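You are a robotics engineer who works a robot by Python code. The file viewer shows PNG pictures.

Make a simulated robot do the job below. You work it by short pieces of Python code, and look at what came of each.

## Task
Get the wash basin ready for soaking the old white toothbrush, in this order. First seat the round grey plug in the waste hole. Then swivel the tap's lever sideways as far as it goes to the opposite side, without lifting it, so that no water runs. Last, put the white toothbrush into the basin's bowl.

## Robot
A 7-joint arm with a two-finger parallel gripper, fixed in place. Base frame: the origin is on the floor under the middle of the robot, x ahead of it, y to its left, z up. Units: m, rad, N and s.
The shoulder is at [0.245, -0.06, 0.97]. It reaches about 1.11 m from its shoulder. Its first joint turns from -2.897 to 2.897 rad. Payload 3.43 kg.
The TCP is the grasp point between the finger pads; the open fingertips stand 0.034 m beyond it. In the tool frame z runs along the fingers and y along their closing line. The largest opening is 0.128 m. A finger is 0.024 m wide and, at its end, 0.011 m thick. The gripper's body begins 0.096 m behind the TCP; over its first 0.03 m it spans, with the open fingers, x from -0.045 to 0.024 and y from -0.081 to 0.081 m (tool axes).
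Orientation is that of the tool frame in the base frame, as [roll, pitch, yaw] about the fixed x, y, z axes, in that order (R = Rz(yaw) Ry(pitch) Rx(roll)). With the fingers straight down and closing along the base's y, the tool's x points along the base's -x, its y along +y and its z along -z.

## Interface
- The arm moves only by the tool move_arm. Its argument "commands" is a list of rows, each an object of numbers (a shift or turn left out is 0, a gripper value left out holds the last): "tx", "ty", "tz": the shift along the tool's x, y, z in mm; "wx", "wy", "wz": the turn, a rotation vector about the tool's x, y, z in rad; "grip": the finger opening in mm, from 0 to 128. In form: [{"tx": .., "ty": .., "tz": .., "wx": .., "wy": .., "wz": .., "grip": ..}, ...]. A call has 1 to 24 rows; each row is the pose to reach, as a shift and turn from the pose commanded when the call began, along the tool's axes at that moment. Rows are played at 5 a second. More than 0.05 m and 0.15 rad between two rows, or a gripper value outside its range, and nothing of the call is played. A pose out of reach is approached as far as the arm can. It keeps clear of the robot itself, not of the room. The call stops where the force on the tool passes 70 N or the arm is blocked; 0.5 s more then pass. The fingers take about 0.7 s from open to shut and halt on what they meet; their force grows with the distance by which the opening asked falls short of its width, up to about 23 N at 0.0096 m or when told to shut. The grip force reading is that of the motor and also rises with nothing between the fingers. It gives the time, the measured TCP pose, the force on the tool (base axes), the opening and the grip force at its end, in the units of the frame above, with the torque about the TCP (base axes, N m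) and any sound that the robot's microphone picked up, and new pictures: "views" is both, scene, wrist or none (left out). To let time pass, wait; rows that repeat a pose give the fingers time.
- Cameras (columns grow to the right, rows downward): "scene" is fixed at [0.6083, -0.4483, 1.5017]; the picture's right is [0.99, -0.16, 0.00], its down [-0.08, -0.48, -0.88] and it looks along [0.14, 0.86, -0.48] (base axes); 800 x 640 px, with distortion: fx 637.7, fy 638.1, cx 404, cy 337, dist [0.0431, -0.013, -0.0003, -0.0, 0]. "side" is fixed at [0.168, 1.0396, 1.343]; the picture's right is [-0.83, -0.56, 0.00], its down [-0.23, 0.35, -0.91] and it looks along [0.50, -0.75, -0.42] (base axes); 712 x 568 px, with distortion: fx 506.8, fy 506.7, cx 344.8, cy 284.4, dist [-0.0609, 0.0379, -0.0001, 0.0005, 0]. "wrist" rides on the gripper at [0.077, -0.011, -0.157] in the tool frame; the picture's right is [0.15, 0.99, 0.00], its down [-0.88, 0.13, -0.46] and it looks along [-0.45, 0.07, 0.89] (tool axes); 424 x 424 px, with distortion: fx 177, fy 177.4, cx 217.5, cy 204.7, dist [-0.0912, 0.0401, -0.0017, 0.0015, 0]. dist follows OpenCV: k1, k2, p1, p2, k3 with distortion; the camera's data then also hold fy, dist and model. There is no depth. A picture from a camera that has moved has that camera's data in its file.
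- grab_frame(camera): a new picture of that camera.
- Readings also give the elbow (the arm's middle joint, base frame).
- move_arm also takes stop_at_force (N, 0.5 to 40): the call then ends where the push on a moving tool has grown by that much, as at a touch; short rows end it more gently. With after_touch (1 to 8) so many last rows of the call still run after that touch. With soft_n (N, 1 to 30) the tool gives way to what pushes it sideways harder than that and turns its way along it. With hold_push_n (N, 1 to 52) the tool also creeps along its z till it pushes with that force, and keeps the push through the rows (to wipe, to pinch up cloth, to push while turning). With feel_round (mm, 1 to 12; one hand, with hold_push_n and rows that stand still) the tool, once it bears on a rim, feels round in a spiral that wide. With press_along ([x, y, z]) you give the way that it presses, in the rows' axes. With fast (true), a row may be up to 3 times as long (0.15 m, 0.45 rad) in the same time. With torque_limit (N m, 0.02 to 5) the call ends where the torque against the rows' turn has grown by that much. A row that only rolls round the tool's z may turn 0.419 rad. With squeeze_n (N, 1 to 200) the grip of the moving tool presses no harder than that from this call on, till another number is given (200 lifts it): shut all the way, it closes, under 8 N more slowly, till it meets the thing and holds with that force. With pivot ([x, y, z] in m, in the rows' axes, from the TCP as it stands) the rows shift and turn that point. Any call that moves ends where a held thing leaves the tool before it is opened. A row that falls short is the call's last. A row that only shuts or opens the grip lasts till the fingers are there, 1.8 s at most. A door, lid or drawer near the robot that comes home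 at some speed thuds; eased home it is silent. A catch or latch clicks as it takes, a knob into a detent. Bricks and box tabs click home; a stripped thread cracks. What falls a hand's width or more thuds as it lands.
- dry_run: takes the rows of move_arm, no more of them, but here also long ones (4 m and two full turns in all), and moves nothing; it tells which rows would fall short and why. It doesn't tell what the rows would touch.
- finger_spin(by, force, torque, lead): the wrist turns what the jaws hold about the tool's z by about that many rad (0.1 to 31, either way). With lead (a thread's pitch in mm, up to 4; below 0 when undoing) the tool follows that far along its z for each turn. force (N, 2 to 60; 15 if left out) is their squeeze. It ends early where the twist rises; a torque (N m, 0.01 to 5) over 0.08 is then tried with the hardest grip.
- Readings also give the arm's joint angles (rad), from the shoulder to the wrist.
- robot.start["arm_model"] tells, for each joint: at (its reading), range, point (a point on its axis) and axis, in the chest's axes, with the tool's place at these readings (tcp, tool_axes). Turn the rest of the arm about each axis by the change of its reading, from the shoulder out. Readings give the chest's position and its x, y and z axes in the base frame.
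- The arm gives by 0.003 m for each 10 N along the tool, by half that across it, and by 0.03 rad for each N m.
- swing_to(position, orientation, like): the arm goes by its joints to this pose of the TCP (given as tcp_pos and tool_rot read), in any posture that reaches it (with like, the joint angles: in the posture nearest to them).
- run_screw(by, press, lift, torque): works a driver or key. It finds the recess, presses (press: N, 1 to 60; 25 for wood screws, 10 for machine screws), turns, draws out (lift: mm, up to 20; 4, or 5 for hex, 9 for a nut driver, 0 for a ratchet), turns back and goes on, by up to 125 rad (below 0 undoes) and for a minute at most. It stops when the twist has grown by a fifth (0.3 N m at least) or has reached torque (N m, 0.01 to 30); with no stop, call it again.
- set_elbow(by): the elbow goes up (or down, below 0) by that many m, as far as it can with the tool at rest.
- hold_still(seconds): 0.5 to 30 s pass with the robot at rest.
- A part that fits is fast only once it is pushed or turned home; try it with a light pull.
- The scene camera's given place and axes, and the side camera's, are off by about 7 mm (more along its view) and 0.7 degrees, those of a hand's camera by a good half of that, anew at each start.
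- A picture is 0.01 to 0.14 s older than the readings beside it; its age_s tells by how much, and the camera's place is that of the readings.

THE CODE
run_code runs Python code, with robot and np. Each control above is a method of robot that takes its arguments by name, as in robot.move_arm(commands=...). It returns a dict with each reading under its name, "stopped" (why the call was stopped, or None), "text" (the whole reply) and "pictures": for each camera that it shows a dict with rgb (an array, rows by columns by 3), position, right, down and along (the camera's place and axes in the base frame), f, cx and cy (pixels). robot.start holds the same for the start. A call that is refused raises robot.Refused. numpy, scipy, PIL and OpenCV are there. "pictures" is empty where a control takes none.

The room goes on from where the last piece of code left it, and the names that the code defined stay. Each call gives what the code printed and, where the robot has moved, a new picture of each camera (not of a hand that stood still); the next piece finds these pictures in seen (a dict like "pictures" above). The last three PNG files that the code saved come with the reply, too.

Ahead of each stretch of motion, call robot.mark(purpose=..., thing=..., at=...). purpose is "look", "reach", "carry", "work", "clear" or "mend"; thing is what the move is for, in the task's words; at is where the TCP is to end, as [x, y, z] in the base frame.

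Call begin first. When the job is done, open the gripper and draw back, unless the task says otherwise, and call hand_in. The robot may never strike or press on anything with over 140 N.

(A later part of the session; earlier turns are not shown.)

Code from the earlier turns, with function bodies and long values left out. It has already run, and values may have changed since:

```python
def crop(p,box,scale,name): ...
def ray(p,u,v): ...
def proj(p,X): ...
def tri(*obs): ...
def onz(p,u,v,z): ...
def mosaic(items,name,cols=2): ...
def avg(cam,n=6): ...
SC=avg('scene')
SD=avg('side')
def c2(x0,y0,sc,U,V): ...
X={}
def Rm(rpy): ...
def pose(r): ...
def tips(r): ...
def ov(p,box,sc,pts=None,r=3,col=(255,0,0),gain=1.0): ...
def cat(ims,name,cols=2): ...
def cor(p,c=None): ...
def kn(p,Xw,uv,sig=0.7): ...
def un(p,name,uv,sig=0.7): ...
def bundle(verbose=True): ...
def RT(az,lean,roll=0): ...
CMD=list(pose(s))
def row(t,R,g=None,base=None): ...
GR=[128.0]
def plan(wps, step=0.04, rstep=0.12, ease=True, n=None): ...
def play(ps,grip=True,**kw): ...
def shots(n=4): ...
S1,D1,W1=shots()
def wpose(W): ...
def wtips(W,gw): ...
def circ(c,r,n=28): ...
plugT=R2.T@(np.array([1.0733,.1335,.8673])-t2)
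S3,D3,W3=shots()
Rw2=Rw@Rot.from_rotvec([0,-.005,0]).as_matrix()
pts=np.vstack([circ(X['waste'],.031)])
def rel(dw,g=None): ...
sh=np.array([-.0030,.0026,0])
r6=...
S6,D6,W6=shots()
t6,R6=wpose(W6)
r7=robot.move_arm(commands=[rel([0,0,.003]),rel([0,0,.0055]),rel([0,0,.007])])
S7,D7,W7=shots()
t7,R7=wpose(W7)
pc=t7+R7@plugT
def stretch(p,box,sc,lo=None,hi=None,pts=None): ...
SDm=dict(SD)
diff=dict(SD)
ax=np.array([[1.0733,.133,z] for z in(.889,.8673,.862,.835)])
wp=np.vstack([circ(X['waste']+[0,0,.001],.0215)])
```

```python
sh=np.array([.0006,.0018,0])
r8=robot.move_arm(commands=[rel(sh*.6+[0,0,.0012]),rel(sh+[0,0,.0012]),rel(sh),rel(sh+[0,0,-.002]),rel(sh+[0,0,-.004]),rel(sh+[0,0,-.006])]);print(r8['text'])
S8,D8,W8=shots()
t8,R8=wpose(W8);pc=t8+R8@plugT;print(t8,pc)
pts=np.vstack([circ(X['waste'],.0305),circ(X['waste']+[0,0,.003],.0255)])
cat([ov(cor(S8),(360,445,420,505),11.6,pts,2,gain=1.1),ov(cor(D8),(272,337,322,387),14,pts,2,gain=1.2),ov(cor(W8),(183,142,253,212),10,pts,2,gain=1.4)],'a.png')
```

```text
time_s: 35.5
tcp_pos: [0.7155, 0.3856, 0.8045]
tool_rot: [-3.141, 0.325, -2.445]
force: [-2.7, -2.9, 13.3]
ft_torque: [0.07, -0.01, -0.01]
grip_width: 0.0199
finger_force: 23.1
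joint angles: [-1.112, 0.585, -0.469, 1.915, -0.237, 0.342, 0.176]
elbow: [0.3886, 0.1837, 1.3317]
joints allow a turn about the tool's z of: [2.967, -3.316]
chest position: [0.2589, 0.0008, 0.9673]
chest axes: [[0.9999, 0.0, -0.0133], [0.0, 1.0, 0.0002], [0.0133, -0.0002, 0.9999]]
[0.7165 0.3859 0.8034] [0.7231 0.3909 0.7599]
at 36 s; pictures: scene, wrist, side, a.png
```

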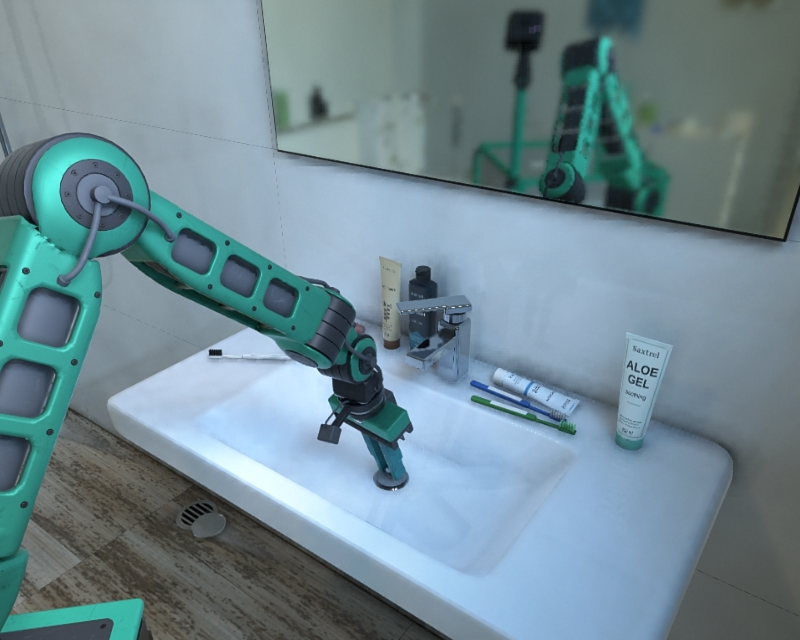

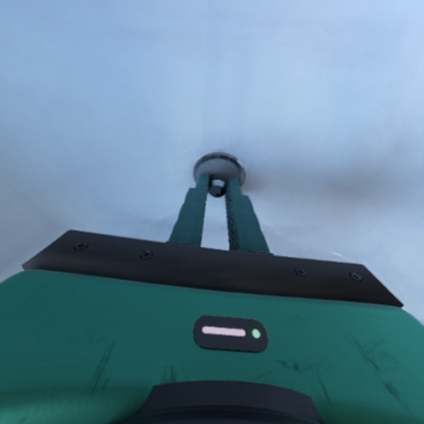

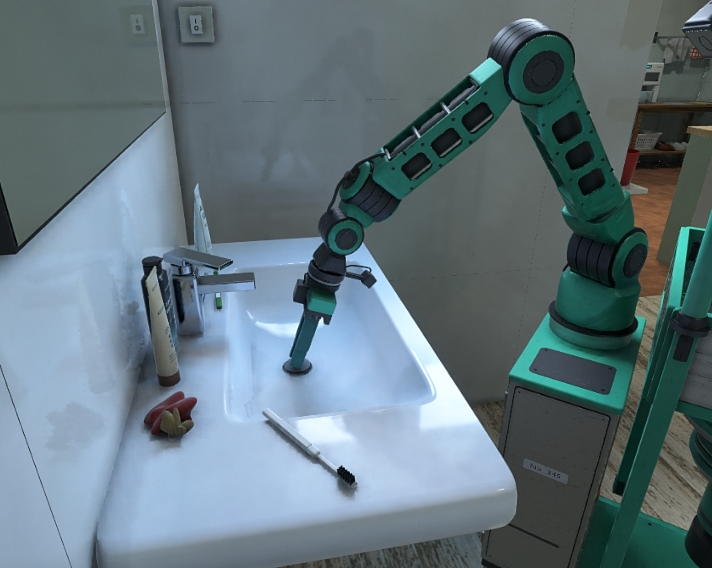

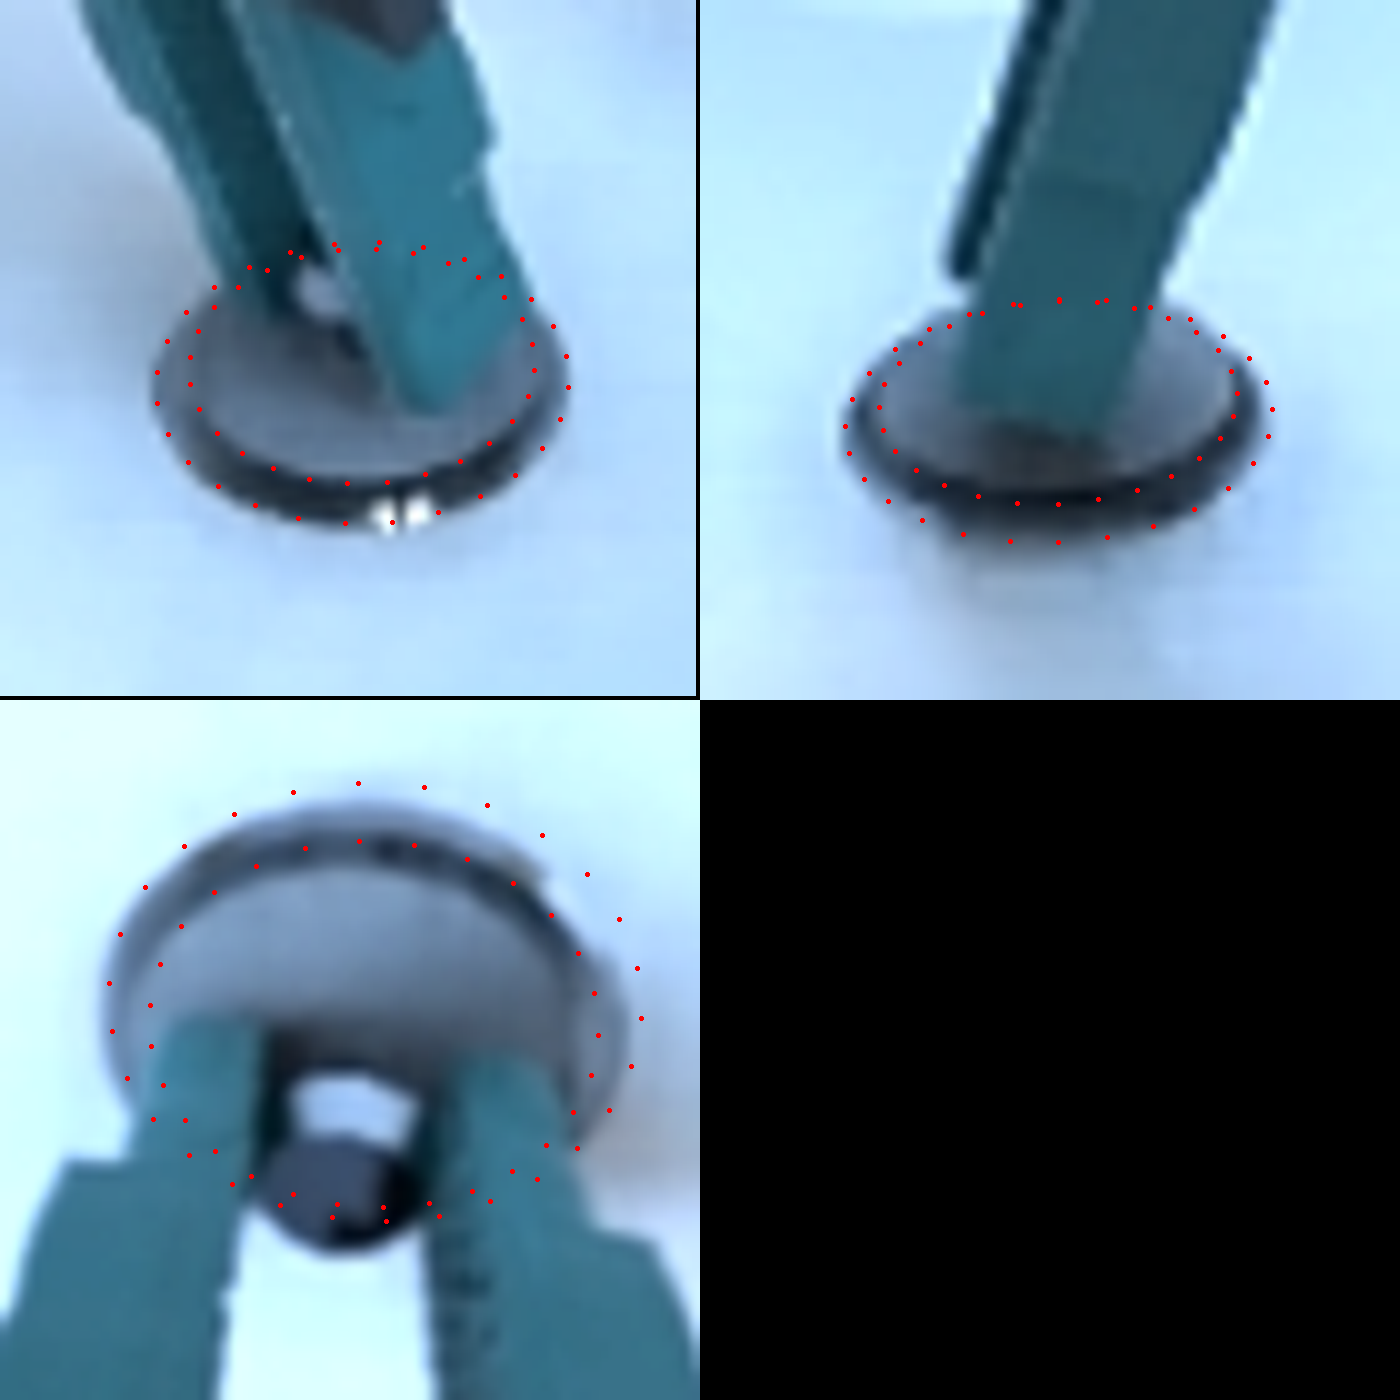

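```python
sc,sd_=cor(SC),cor(SD)
print('mirror',tri((sc,277,150),(sd_,16,252)),tri((sc,785,241),(sd_,165,112)))
print('neck',tri((sc,*c2(385,280,9,633,335)),(sd_,*c2(155,235,9,243,305))))
PV=np.array([.857,.5278,1.016])
def lever_pts(a):
    u=np.array([-np.cos(np.radians(a)),-np.sin(np.radians(a)),0]);v=np.array([-u[1],u[0],0])
    return np.array([PV+u*r+v*w*sg for r,w in((-.021,.019),(.02,.018),(.06,.0175),(.102,.0165)) for sg in(-1,1)]+[PV])
lp=np.vstack([lever_pts(5.3),circ(PV-[0,0,.03],.019,16)])
cat([ov(sc,(385,280,485,360),9,lp,2),ov(sd_,(155,235,265,315),8,lp,2)],'a.png')
def levpose(a,rad,ztip,lean=25):
    R=RT(a,lean);u=np.array([-np.cos(np.radians(a)),-np.sin(np.radians(a)),0])
    tip=PV+u*rad;tip[2]=ztip
    return tip-R[:,2]*.034,R
CMD[:]=[np.array([.7152,.3858,.7980]),Rw2]
rows=[row(CMD[0]+[-.02,-.01,.1],Rw2),row(*levpose(5,.135,1.005))]+[row(*levpose(a,.078,1.0)) for a in range(5,110,10)]
print(robot.dry_run(commands=rows)['text'])
```

```text
mirror (array([0.5676, 0.891 , 1.2013]), [0.00048413820104526735, 0.0004841382010456025]) (array([1.2136, 0.249 , 1.201 ]), [0.001128320780938701, 0.0011283207809385841])
neck (array([0.8573, 0.5281, 0.9851]), [0.0010553642581517684, 0.0010553642581517765])
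every row is in reach
at 36 s; pictures: scene, wrist, side, a.png
```

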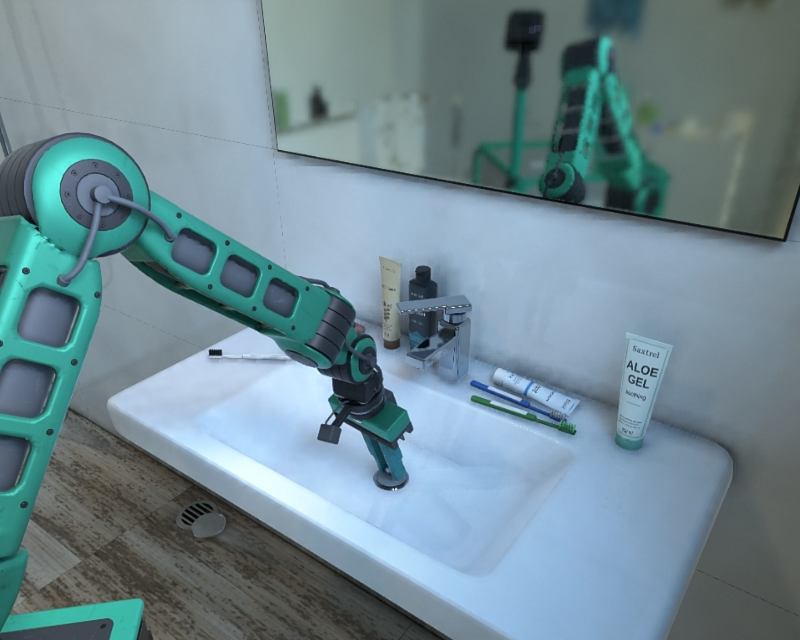

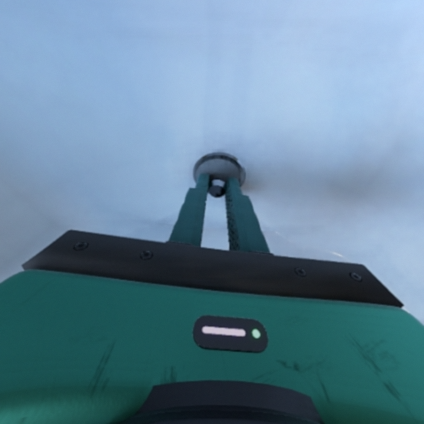

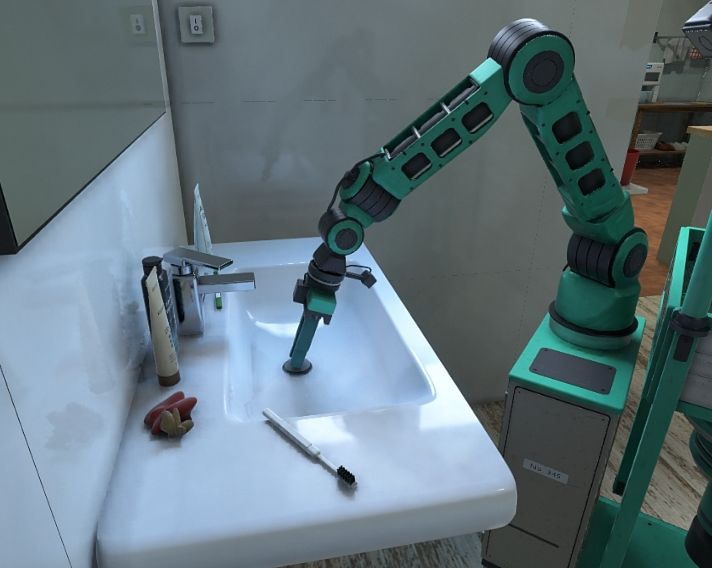

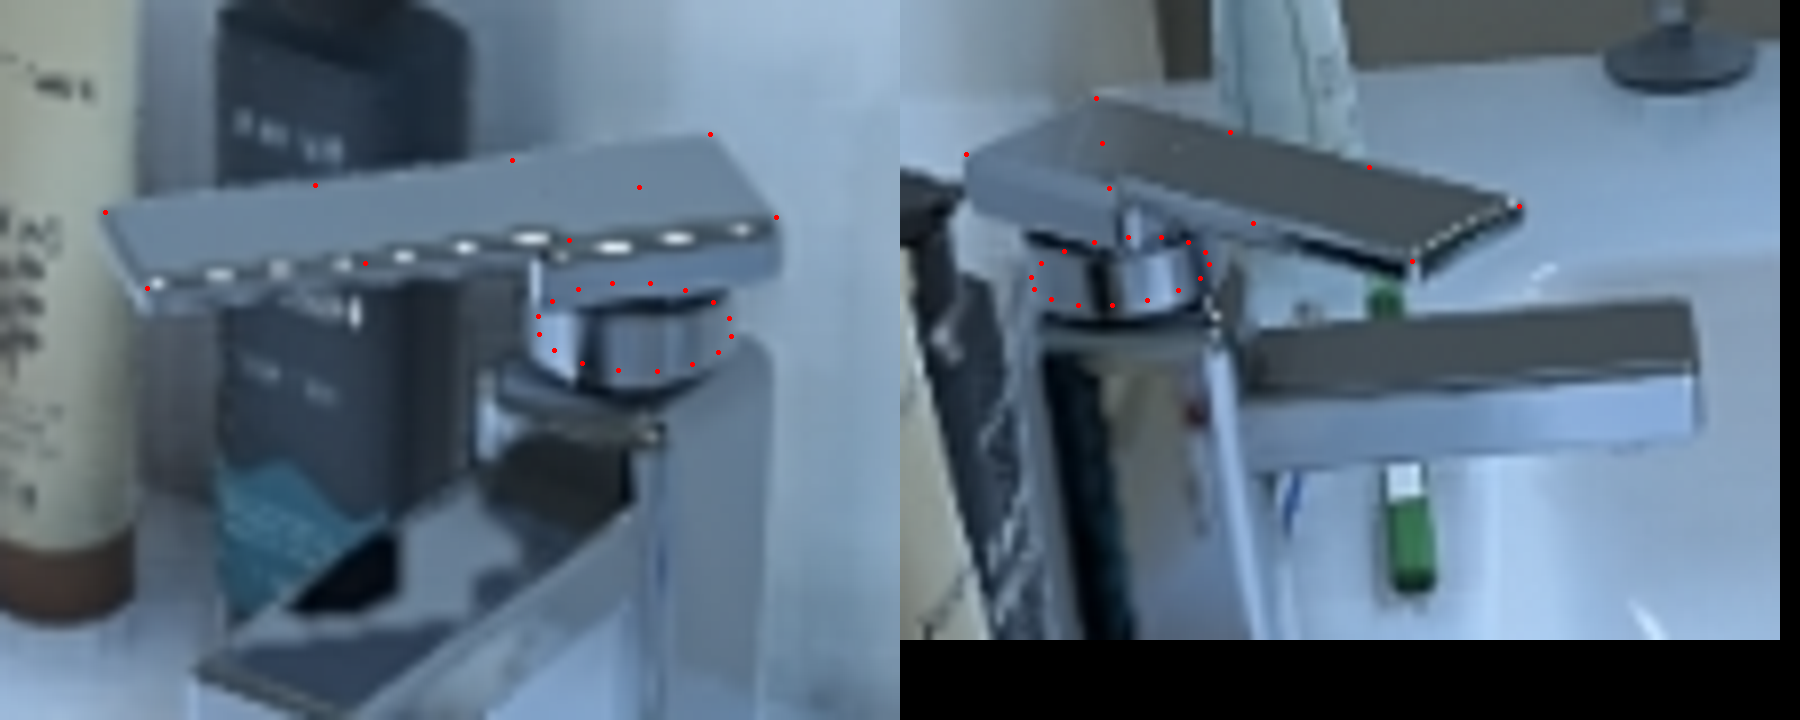

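```python
robot.mark(purpose='clear',thing='round grey plug',at=(CMD[0]+[-.006,-.005,.035]).tolist())
p0=CMD[0]+[-.0004,-.0004,.0035]
ps=[(p0,Rw2,0),(p0,Rw2,44),(p0+[-.002,-.002,.012],Rw2,44),(p0+[-.006,-.005,.032],Rw2,44)]
base=[CMD[0].copy(),CMD[1]]
CMD[:]=[ps[-1][0],Rw2];GR[0]=44
tp,Rl=levpose(5.3,.135,1.003)
ps+=plan([([.69,.395,.92],RT(32,20),48),([.688,.485,1.015],RT(12,24),52),(tp,Rl,52)],step=.033)
CMD[:]=base
print(len(ps),robot.dry_run(commands=[row(*p) for p in ps])['text'])
ra=play(ps[:4])
robot.mark(purpose='reach',thing="tap's lever",at=levpose(5.3,.078,1.002)[0].tolist())
r9=play(ps[4:])
S9,D9,W9=shots()
t9,R9=wpose(W9);print(t9,tp)
T9=wtips(W9,r9['grip_width']);lp=np.vstack([lever_pts(5.3),T9])
cat([ov(cor(S9),(360,445,420,505),11.6,pts,2,gain=1.1),ov(cor(D9),(272,337,322,387),14,pts,2,gain=1.2)],'a.png')
cat([ov(cor(S9),(360,260,480,360),6,lp,2),ov(cor(D9),(155,205,275,305),6,lp,2),ov(cor(W9),(160,150,280,250),6,lp,2)],'b.png')
```

```text
14 every row is in reach
time_s: 37.0
tcp_pos: [0.7076, 0.3806, 0.8346]
tool_rot: [3.141, 0.324, -2.447]
force: [0.0, 0.1, 0.0]
ft_torque: [-0.05, 0.02, -0.01]
grip_width: 0.0437
finger_force: 0.1
joint angles: [-1.122, 0.522, -0.473, 1.925, -0.222, 0.393, 0.169]
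elbow: [0.3733, 0.1631, 1.347]
joints allow a turn about the tool's z of: [2.967, -3.316]
chest position: [0.2593, 0.001, 0.9672]
chest axes: [[0.9999, 0.0, -0.0137], [0.0, 1.0, 0.0], [0.0137, 0.0, 0.9999]]
cmd [0.7088 0.3804 0.8335] rot err [ 0.0005 -0.0048  0.0034]
time_s: 39.5
tcp_pos: [0.7064, 0.5136, 1.0322]
tool_rot: [-3.138, 0.434, -3.053]
force: [0.0, -1.0, -0.1]
ft_torque: [-0.01, -0.01, -0.01]
grip_width: 0.0516
finger_force: 0.0
joint angles: [-1.342, 0.559, -0.452, 1.346, 0.208, 0.99, 0.705]
elbow: [0.3236, 0.2015, 1.3349]
joints allow a turn about the tool's z of: [2.967, -4.712]
chest position: [0.2592, 0.001, 0.9671]
chest axes: [[0.9999, 0.0, -0.0137], [0.0, 1.0, 0.0], [0.0137, 0.0, 0.9999]]
cmd [0.7083 0.514  1.0338] rot err [0.0052 0.0023 0.0035]
[0.7075 0.515  1.0326] [0.7083 0.514  1.0338]
at 39 s; pictures: scene, wrist, side, a.png, b.png
```

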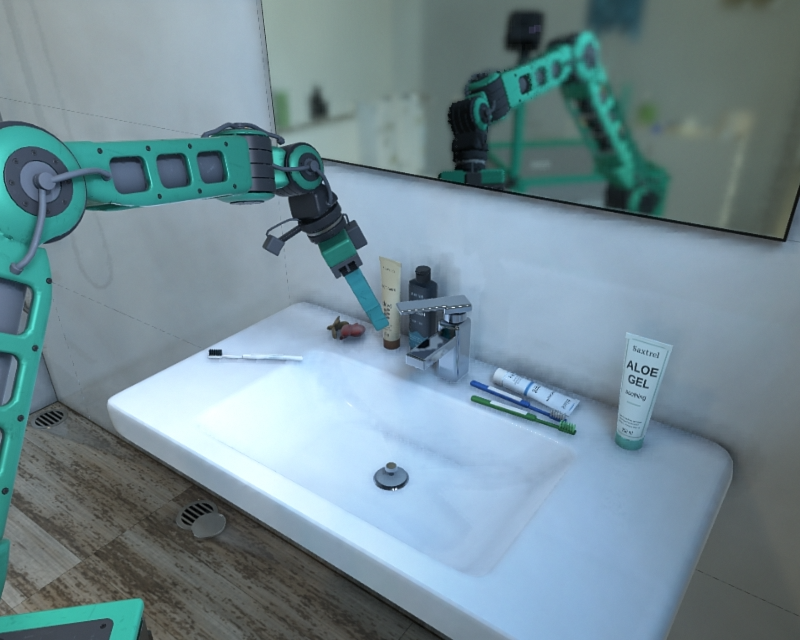

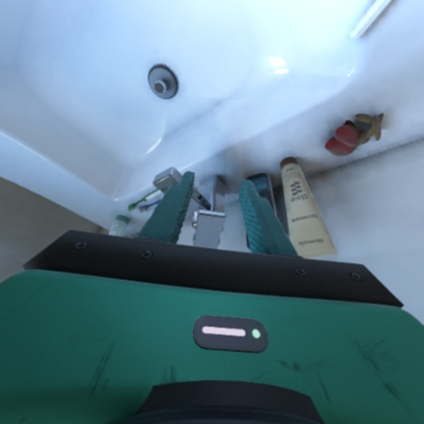

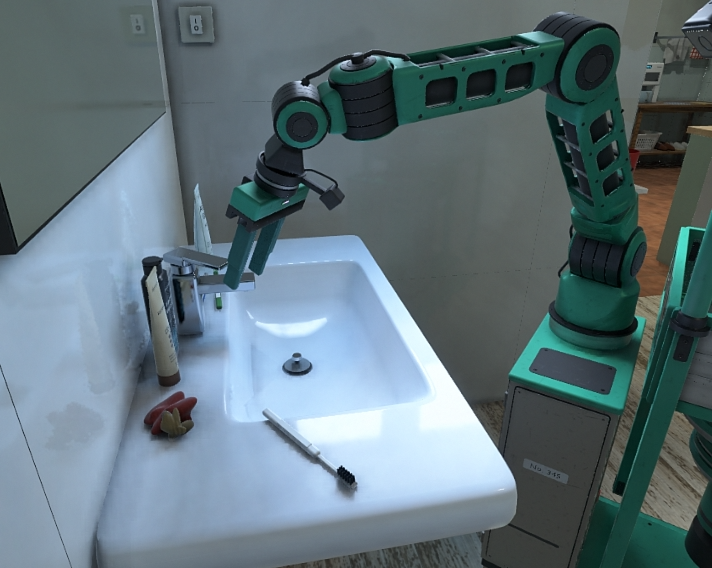

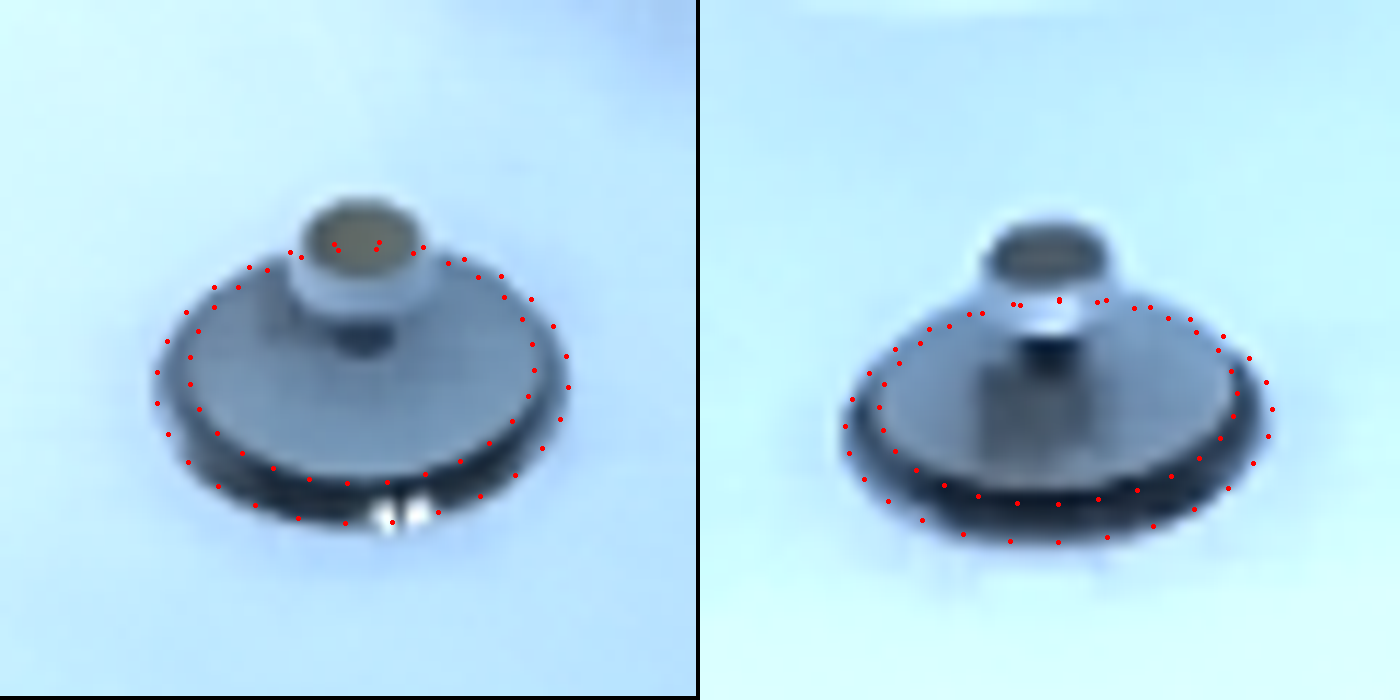

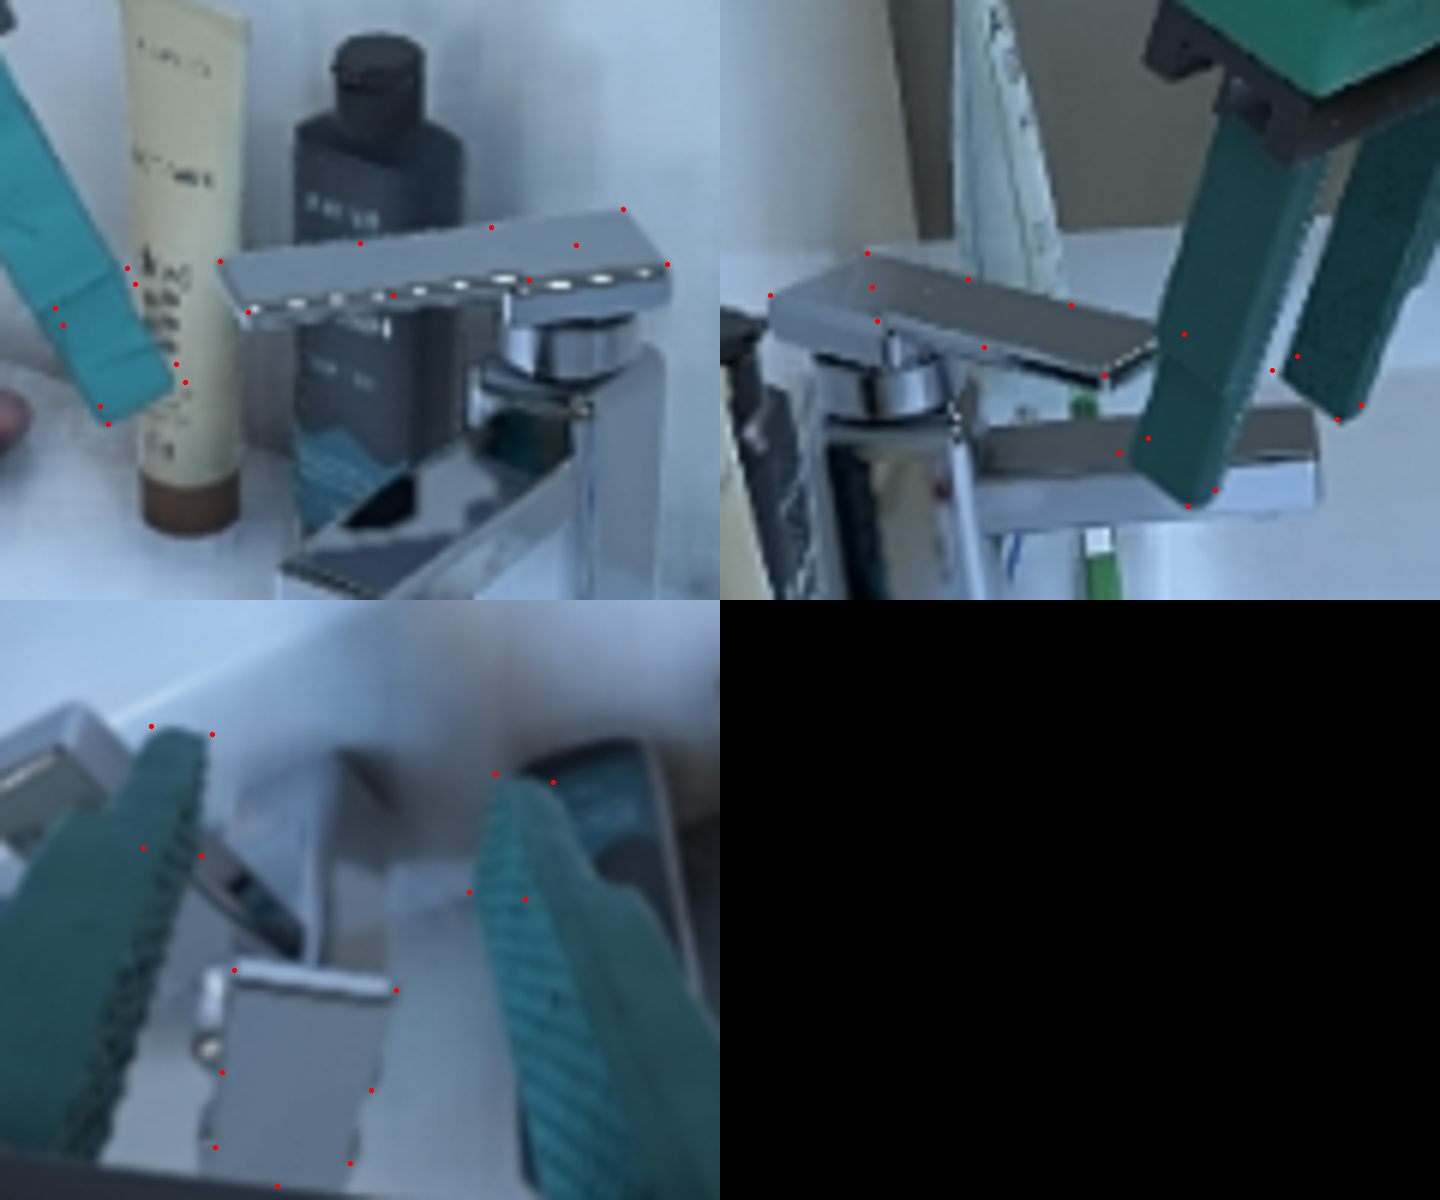

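```python
tq,Rl=levpose(5.3,.078,1.002)
rb=play(plan([(tq,Rl,44)],step=.03))
if np.linalg.norm(rb['force'])<2.5:
    robot.mark(purpose='work',thing="tap's lever",at=levpose(93,.078,.999)[0].tolist())
    A=np.linspace(5.3,109,22)[1:]
    arc=[(*levpose(a,.078,1.002-.003*(a-5.3)/90),44) for a in A]
    r10=play(arc,stop_at_force=11)
S10,D10,W10=shots()
t10,R10=wpose(W10);tipp=t10+R10[:,2]*.034
aT=np.degrees(np.arctan2(*(PV-tipp)[[1,0]]));print(t10,aT)
lp=lever_pts(aT-3.5)
cat([ov(cor(S10),(400,260,520,360),6,lp,2),ov(cor(D10),(155,205,275,305),6,lp,2),ov(cor(W10),(160,150,280,250),6,lp,2)],'b.png')
```

```text
time_s: 40.8
tcp_pos: [0.7636, 0.5201, 1.0331]
tool_rot: [-3.141, 0.432, -3.05]
force: [0.2, -0.2, -0.2]
ft_torque: [-0.01, -0.04, 0.01]
grip_width: 0.046
finger_force: 0.0
joint angles: [-1.222, 0.637, -0.428, 1.201, 0.145, 1.033, 0.684]
elbow: [0.3654, 0.2177, 1.3152]
joints allow a turn about the tool's z of: [3.142, -4.712]
chest position: [0.2592, 0.001, 0.9672]
chest axes: [[0.9999, 0.0, -0.0137], [0.0, 1.0, -0.0001], [0.0137, 0.0001, 0.9999]]
cmd [0.765  0.5193 1.0328] rot err [0.001  0.0043 0.0008]
time_s: 47.1
tcp_pos: [0.8502, 0.4358, 1.0306]
tool_rot: [3.137, 0.439, -1.582]
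force: [-4.4, 1.1, 0.9]
ft_torque: [0.01, 0.09, -0.05]
grip_width: 0.0453
finger_force: 2.0
joint angles: [-0.55, 0.719, -0.143, 0.997, -0.976, 0.977, -0.171]
elbow: [0.5288, 0.1059, 1.2883]
joints allow a turn about the tool's z of: [5.061, -3.142]
chest position: [0.2593, 0.001, 0.9672]
chest axes: [[0.9999, 0.0, -0.0136], [0.0, 1.0, -0.0001], [0.0136, 0.0001, 0.9999]]
stopped in row 18: the force on the tool changed by as much as was asked; the commanded pose now lies on the row's line, as far along as the tool got
cmd [0.8502 0.4358 1.0306] rot err [0. 0. 0.]
[0.8526 0.4354 1.029 ] 86.8028895647802
at 47 s; pictures: scene, wrist, side, b.png
```

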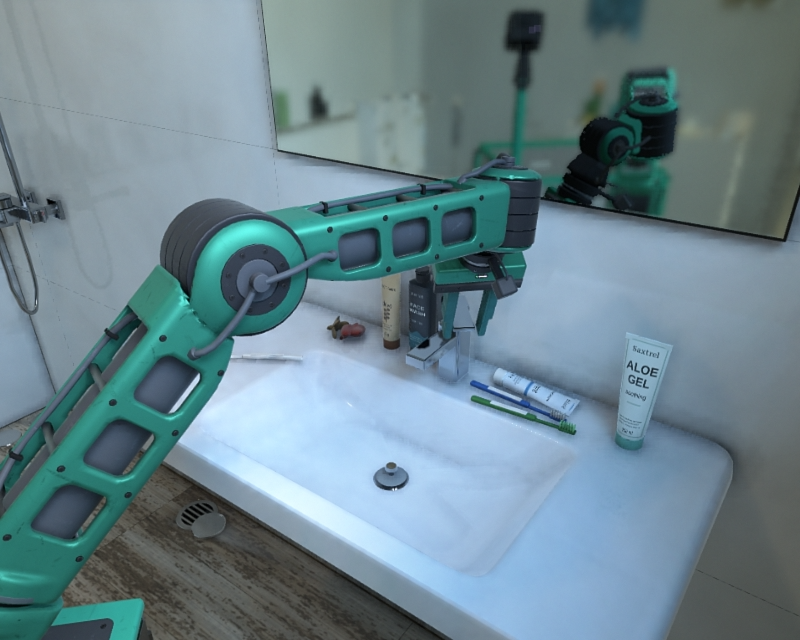

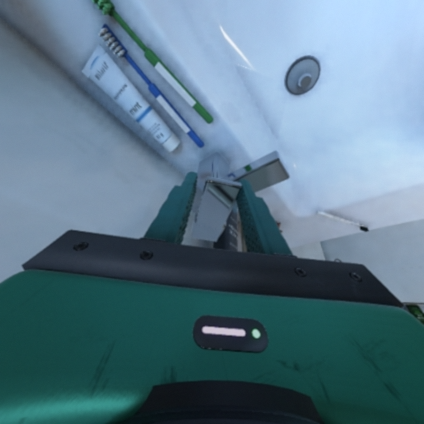

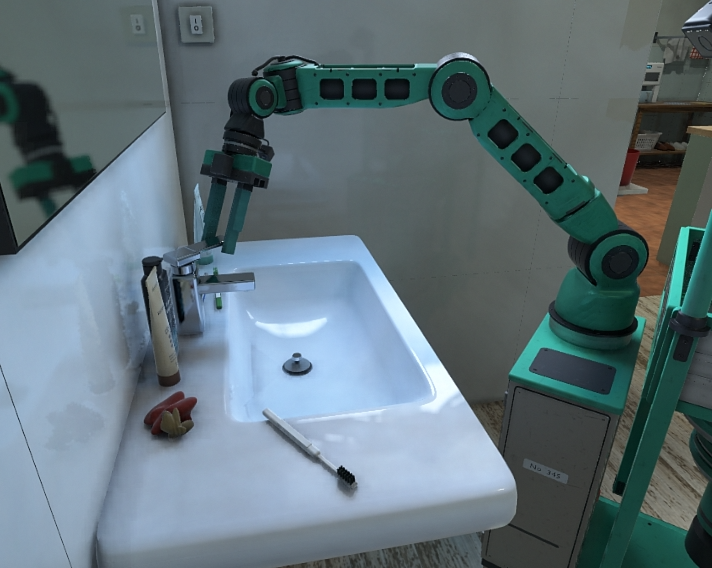

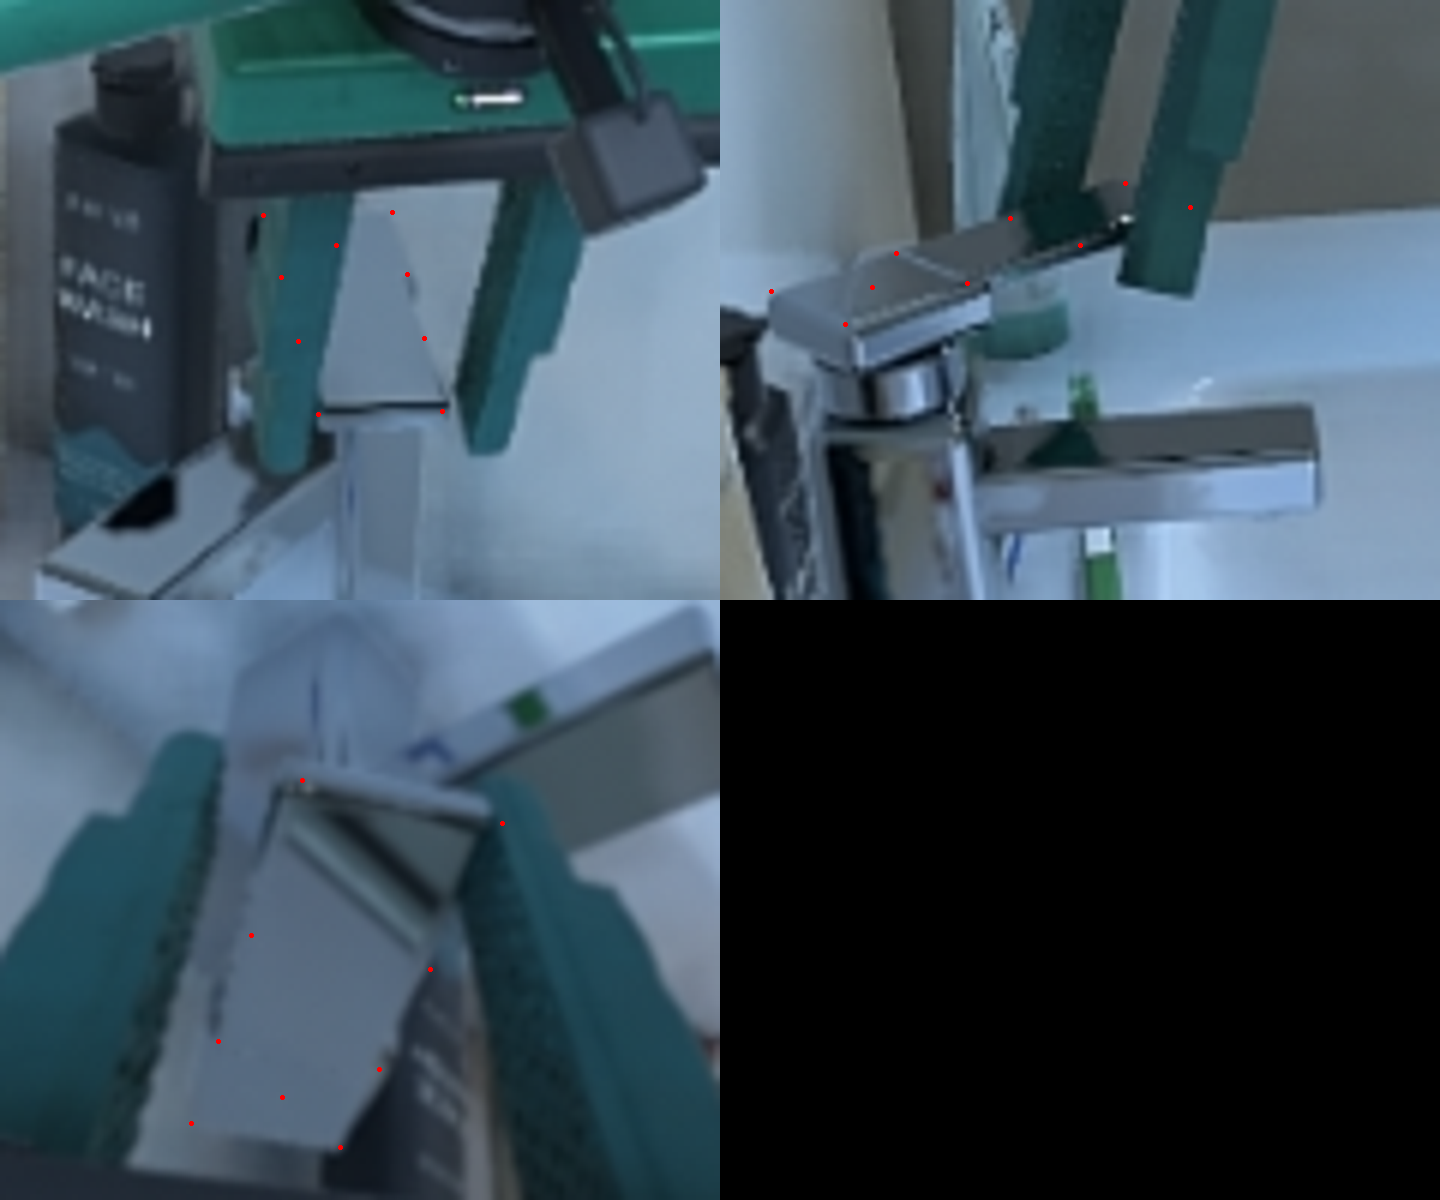

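```python
CMD[:]=levpose(88.7,.078,.9992)
Rb=RT(-13.3,0);gb=np.array([.510,.6456,.865+.034])
base=[CMD[0].copy(),CMD[1]]
a1=levpose(86.5,.078,.9992);a2=levpose(86,.090,1.008);a3=levpose(84,.105,1.032)
ps1=[(*a1,54),(*a2,54),(*a3,54)]
CMD[:]=a3;GR[0]=54
ps2=plan([([.78,.415,1.095],RT(62,19),50),([.60,.55,1.06],RT(12,6),42),(gb+[0,0,.055],Rb,40)],step=.04,rstep=.13)
CMD[:]=base
print(len(ps2),robot.dry_run(commands=[row(*p) for p in ps1+ps2][:23]+[row(gb,Rb)])['text'])
robot.mark(purpose='clear',thing="tap's lever",at=a3[0].tolist())
ra=play(ps1)
robot.mark(purpose='reach',thing='white toothbrush',at=gb.tolist())
r11=play(ps2)
S11,D11,W11=shots()
t11,R11=wpose(W11);print(t11)
lp=lever_pts(85)
cat([ov(cor(S11),(420,280,500,350),9,lp,2),ov(cor(D11),(155,225,245,295),8,lp,2)],'a.png')
bp=np.vstack([wtips(W11,r11['grip_width']),X['br_end'],X['br_neck'],X['br_bristle'],[.51,.6456,.8696]])
cat([ov(cor(S11),(195,290,315,390),6,bp,2),ov(cor(D11),(245,370,365,500),5.5,bp,2),ov(cor(W11),(150,70,290,230),4.5,bp,2)],'b.png')
```

```text
16 every row is in reach
time_s: 48.9
tcp_pos: [0.8418, 0.4085, 1.0648]
tool_rot: [3.14, 0.436, -1.667]
force: [-1.4, 0.1, 0.5]
ft_torque: [0.02, 0.03, -0.02]
grip_width: 0.0541
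finger_force: 0.1
joint angles: [-0.555, 0.621, -0.175, 1.086, -0.951, 0.979, -0.133]
elbow: [0.5073, 0.0932, 1.3158]
joints allow a turn about the tool's z of: [4.887, -3.142]
chest position: [0.2593, 0.001, 0.9672]
chest axes: [[0.9999, 0.0, -0.0137], [0.0, 1.0, 0.0], [0.0137, 0.0, 0.9999]]
cmd [0.8445 0.4091 1.0628] rot err [-0.0052  0.0003 -0.0077]
time_s: 53.0
tcp_pos: [0.5036, 0.644, 0.9552]
tool_rot: [-3.138, -0.001, 2.914]
force: [-0.5, -0.4, -0.1]
ft_torque: [0.03, 0.03, 0.01]
grip_width: 0.0396
finger_force: 0.0
joint angles: [-1.232, 0.764, 0.068, 1.051, 0.237, 1.321, 1.278]
elbow: [0.3578, 0.2648, 1.2709]
joints allow a turn about the tool's z of: [2.967, -5.934]
chest position: [0.2592, 0.001, 0.9672]
chest axes: [[0.9999, 0.0, -0.0137], [0.0, 1.0, -0.0001], [0.0137, 0.0001, 0.9999]]
cmd [0.51   0.6456 0.954 ] rot err [ 0.0036  0.001  -0.0045]
[0.5045 0.645  0.9547]
at 53 s; pictures: scene, wrist, side, a.png, b.png
```

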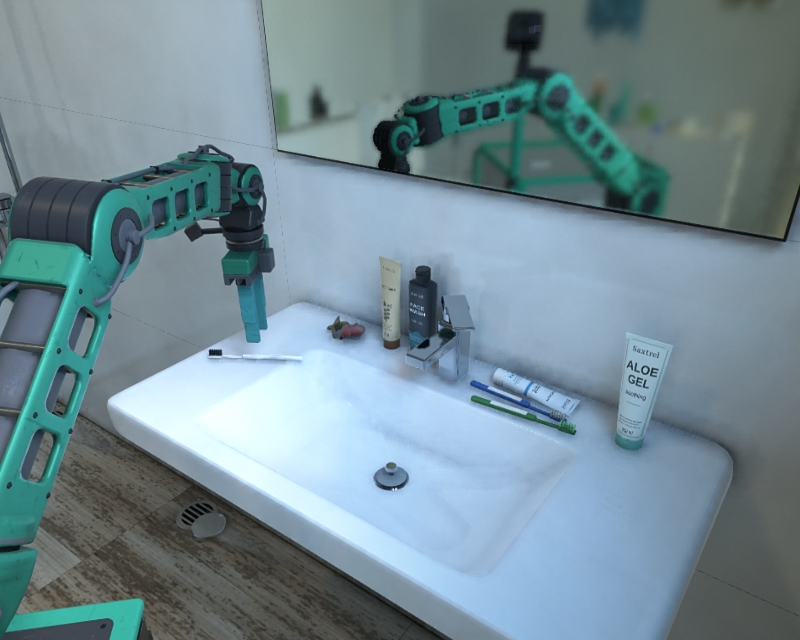

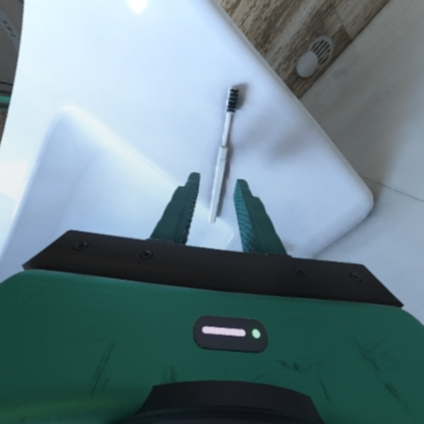

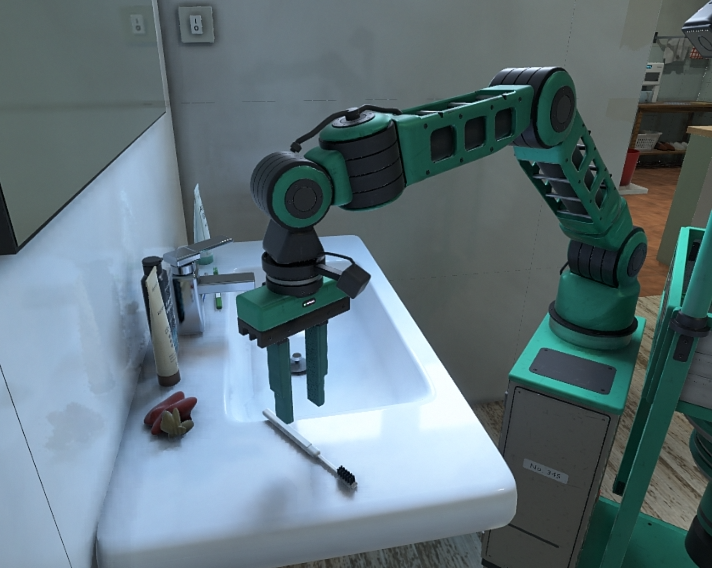

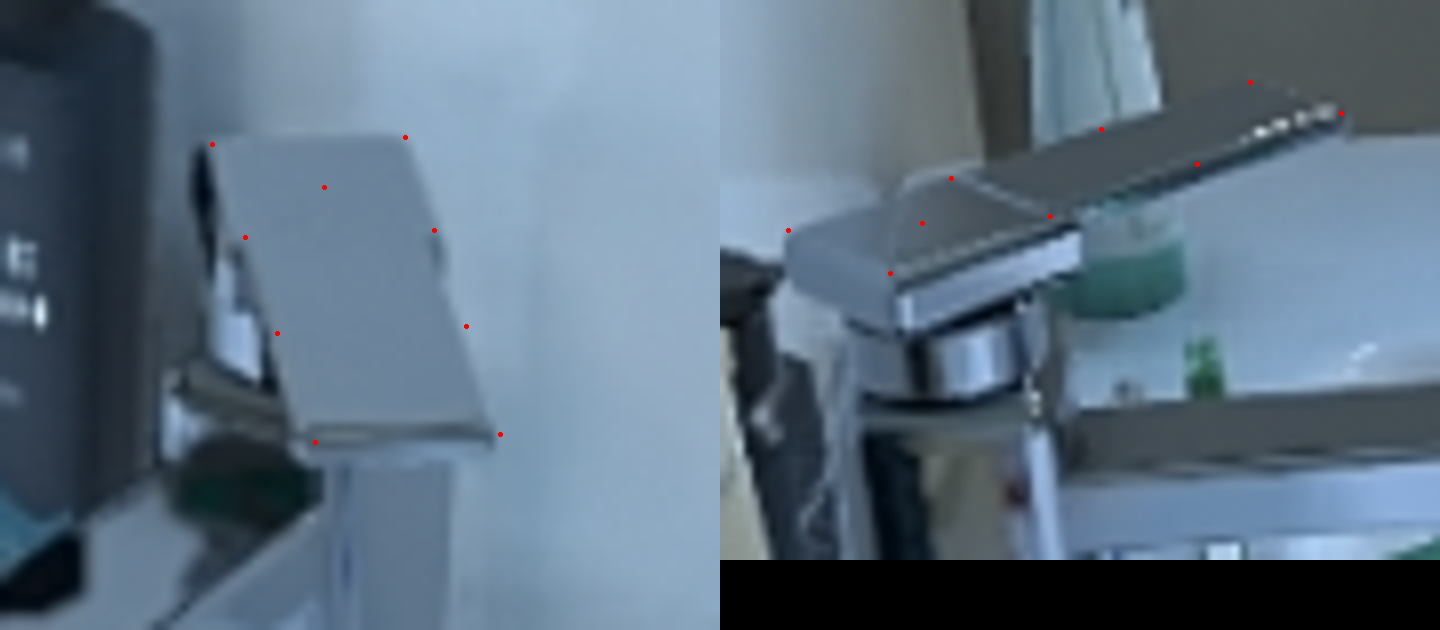

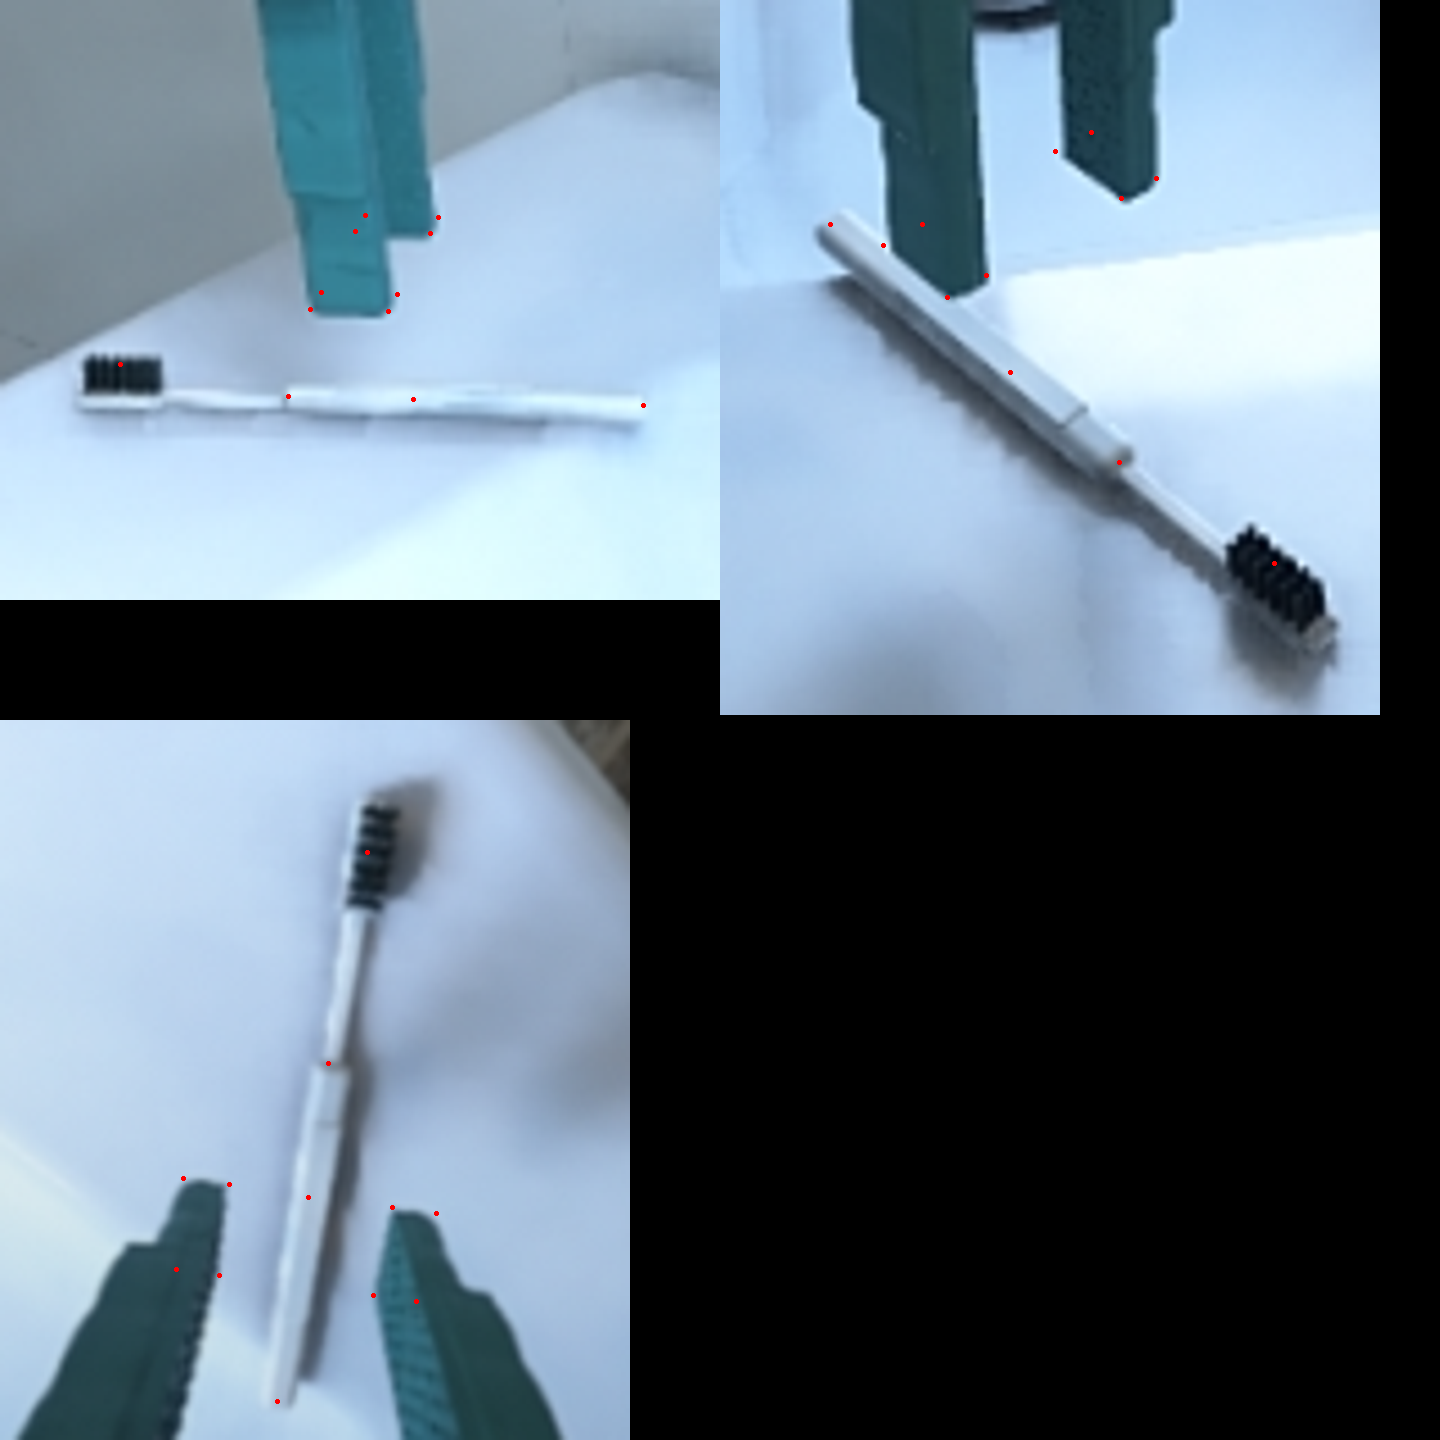

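```python
for n,a,b in(('tipL',(303,432),(622,110)),('tipR',(494,432),(533,80)),('backL',(208,140),(175,280)),('backR',(405,135),(68,232))):
    print(n,tri((cor(S11),*c2(420,280,9,*a)),(cor(D11),*c2(155,225,8,*b))))
CMD[0]=t11*.6+pose(r11)[0]*.4
gb=np.array([.508,.6467,.8652+.034])
ps=plan([(gb,Rb,32)],step=.018)+[(gb,Rb,0)]
r12=play(ps)
S12,D12,W12=shots()
t12,R12=wpose(W12);print(t12)
bp=np.vstack([wtips(W12,r12['grip_width'])])
cat([ov(cor(S12),(195,290,315,390),6,bp,2),ov(cor(D12),(245,370,365,500),5.5,bp,2),ov(cor(W12),(140,60,300,250),3.7,bp,2)],'b.png')
```

```text
tipL (array([0.8297, 0.4291, 1.0176]), [2.5347254612917297e-05, 2.5347254612564224e-05])
tipR (array([0.8634, 0.4248, 1.0168]), [7.626278790546903e-05, 7.626278790520466e-05])
backL (array([0.8385, 0.5512, 1.0159]), [0.0009993239766649556, 0.0009993239766649007])
backR (array([0.8775, 0.5475, 1.0161]), [0.00033509861285855333, 0.0003350986128586655])
time_s: 55.1
tcp_pos: [0.5085, 0.645, 0.9014]
tool_rot: [-3.141, 0.0, 2.914]
force: [0.3, -0.2, 6.9]
ft_torque: [-0.03, 0.02, -0.07]
grip_width: 0.0109
finger_force: 22.9
joint angles: [-1.208, 0.798, 0.101, 1.126, 0.241, 1.208, 1.279]
elbow: [0.3665, 0.2727, 1.2609]
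joints allow a turn about the tool's z of: [2.618, -5.585]
chest position: [0.2592, 0.0009, 0.9672]
chest axes: [[0.9999, 0.0, -0.0136], [0.0, 1.0, 0.0001], [0.0136, -0.0001, 0.9999]]
cmd [0.508  0.6467 0.8992] rot err [ 0.0006 -0.     -0.0045]
[0.51   0.6446 0.9014]
at 55 s; pictures: scene, wrist, side, b.png
```

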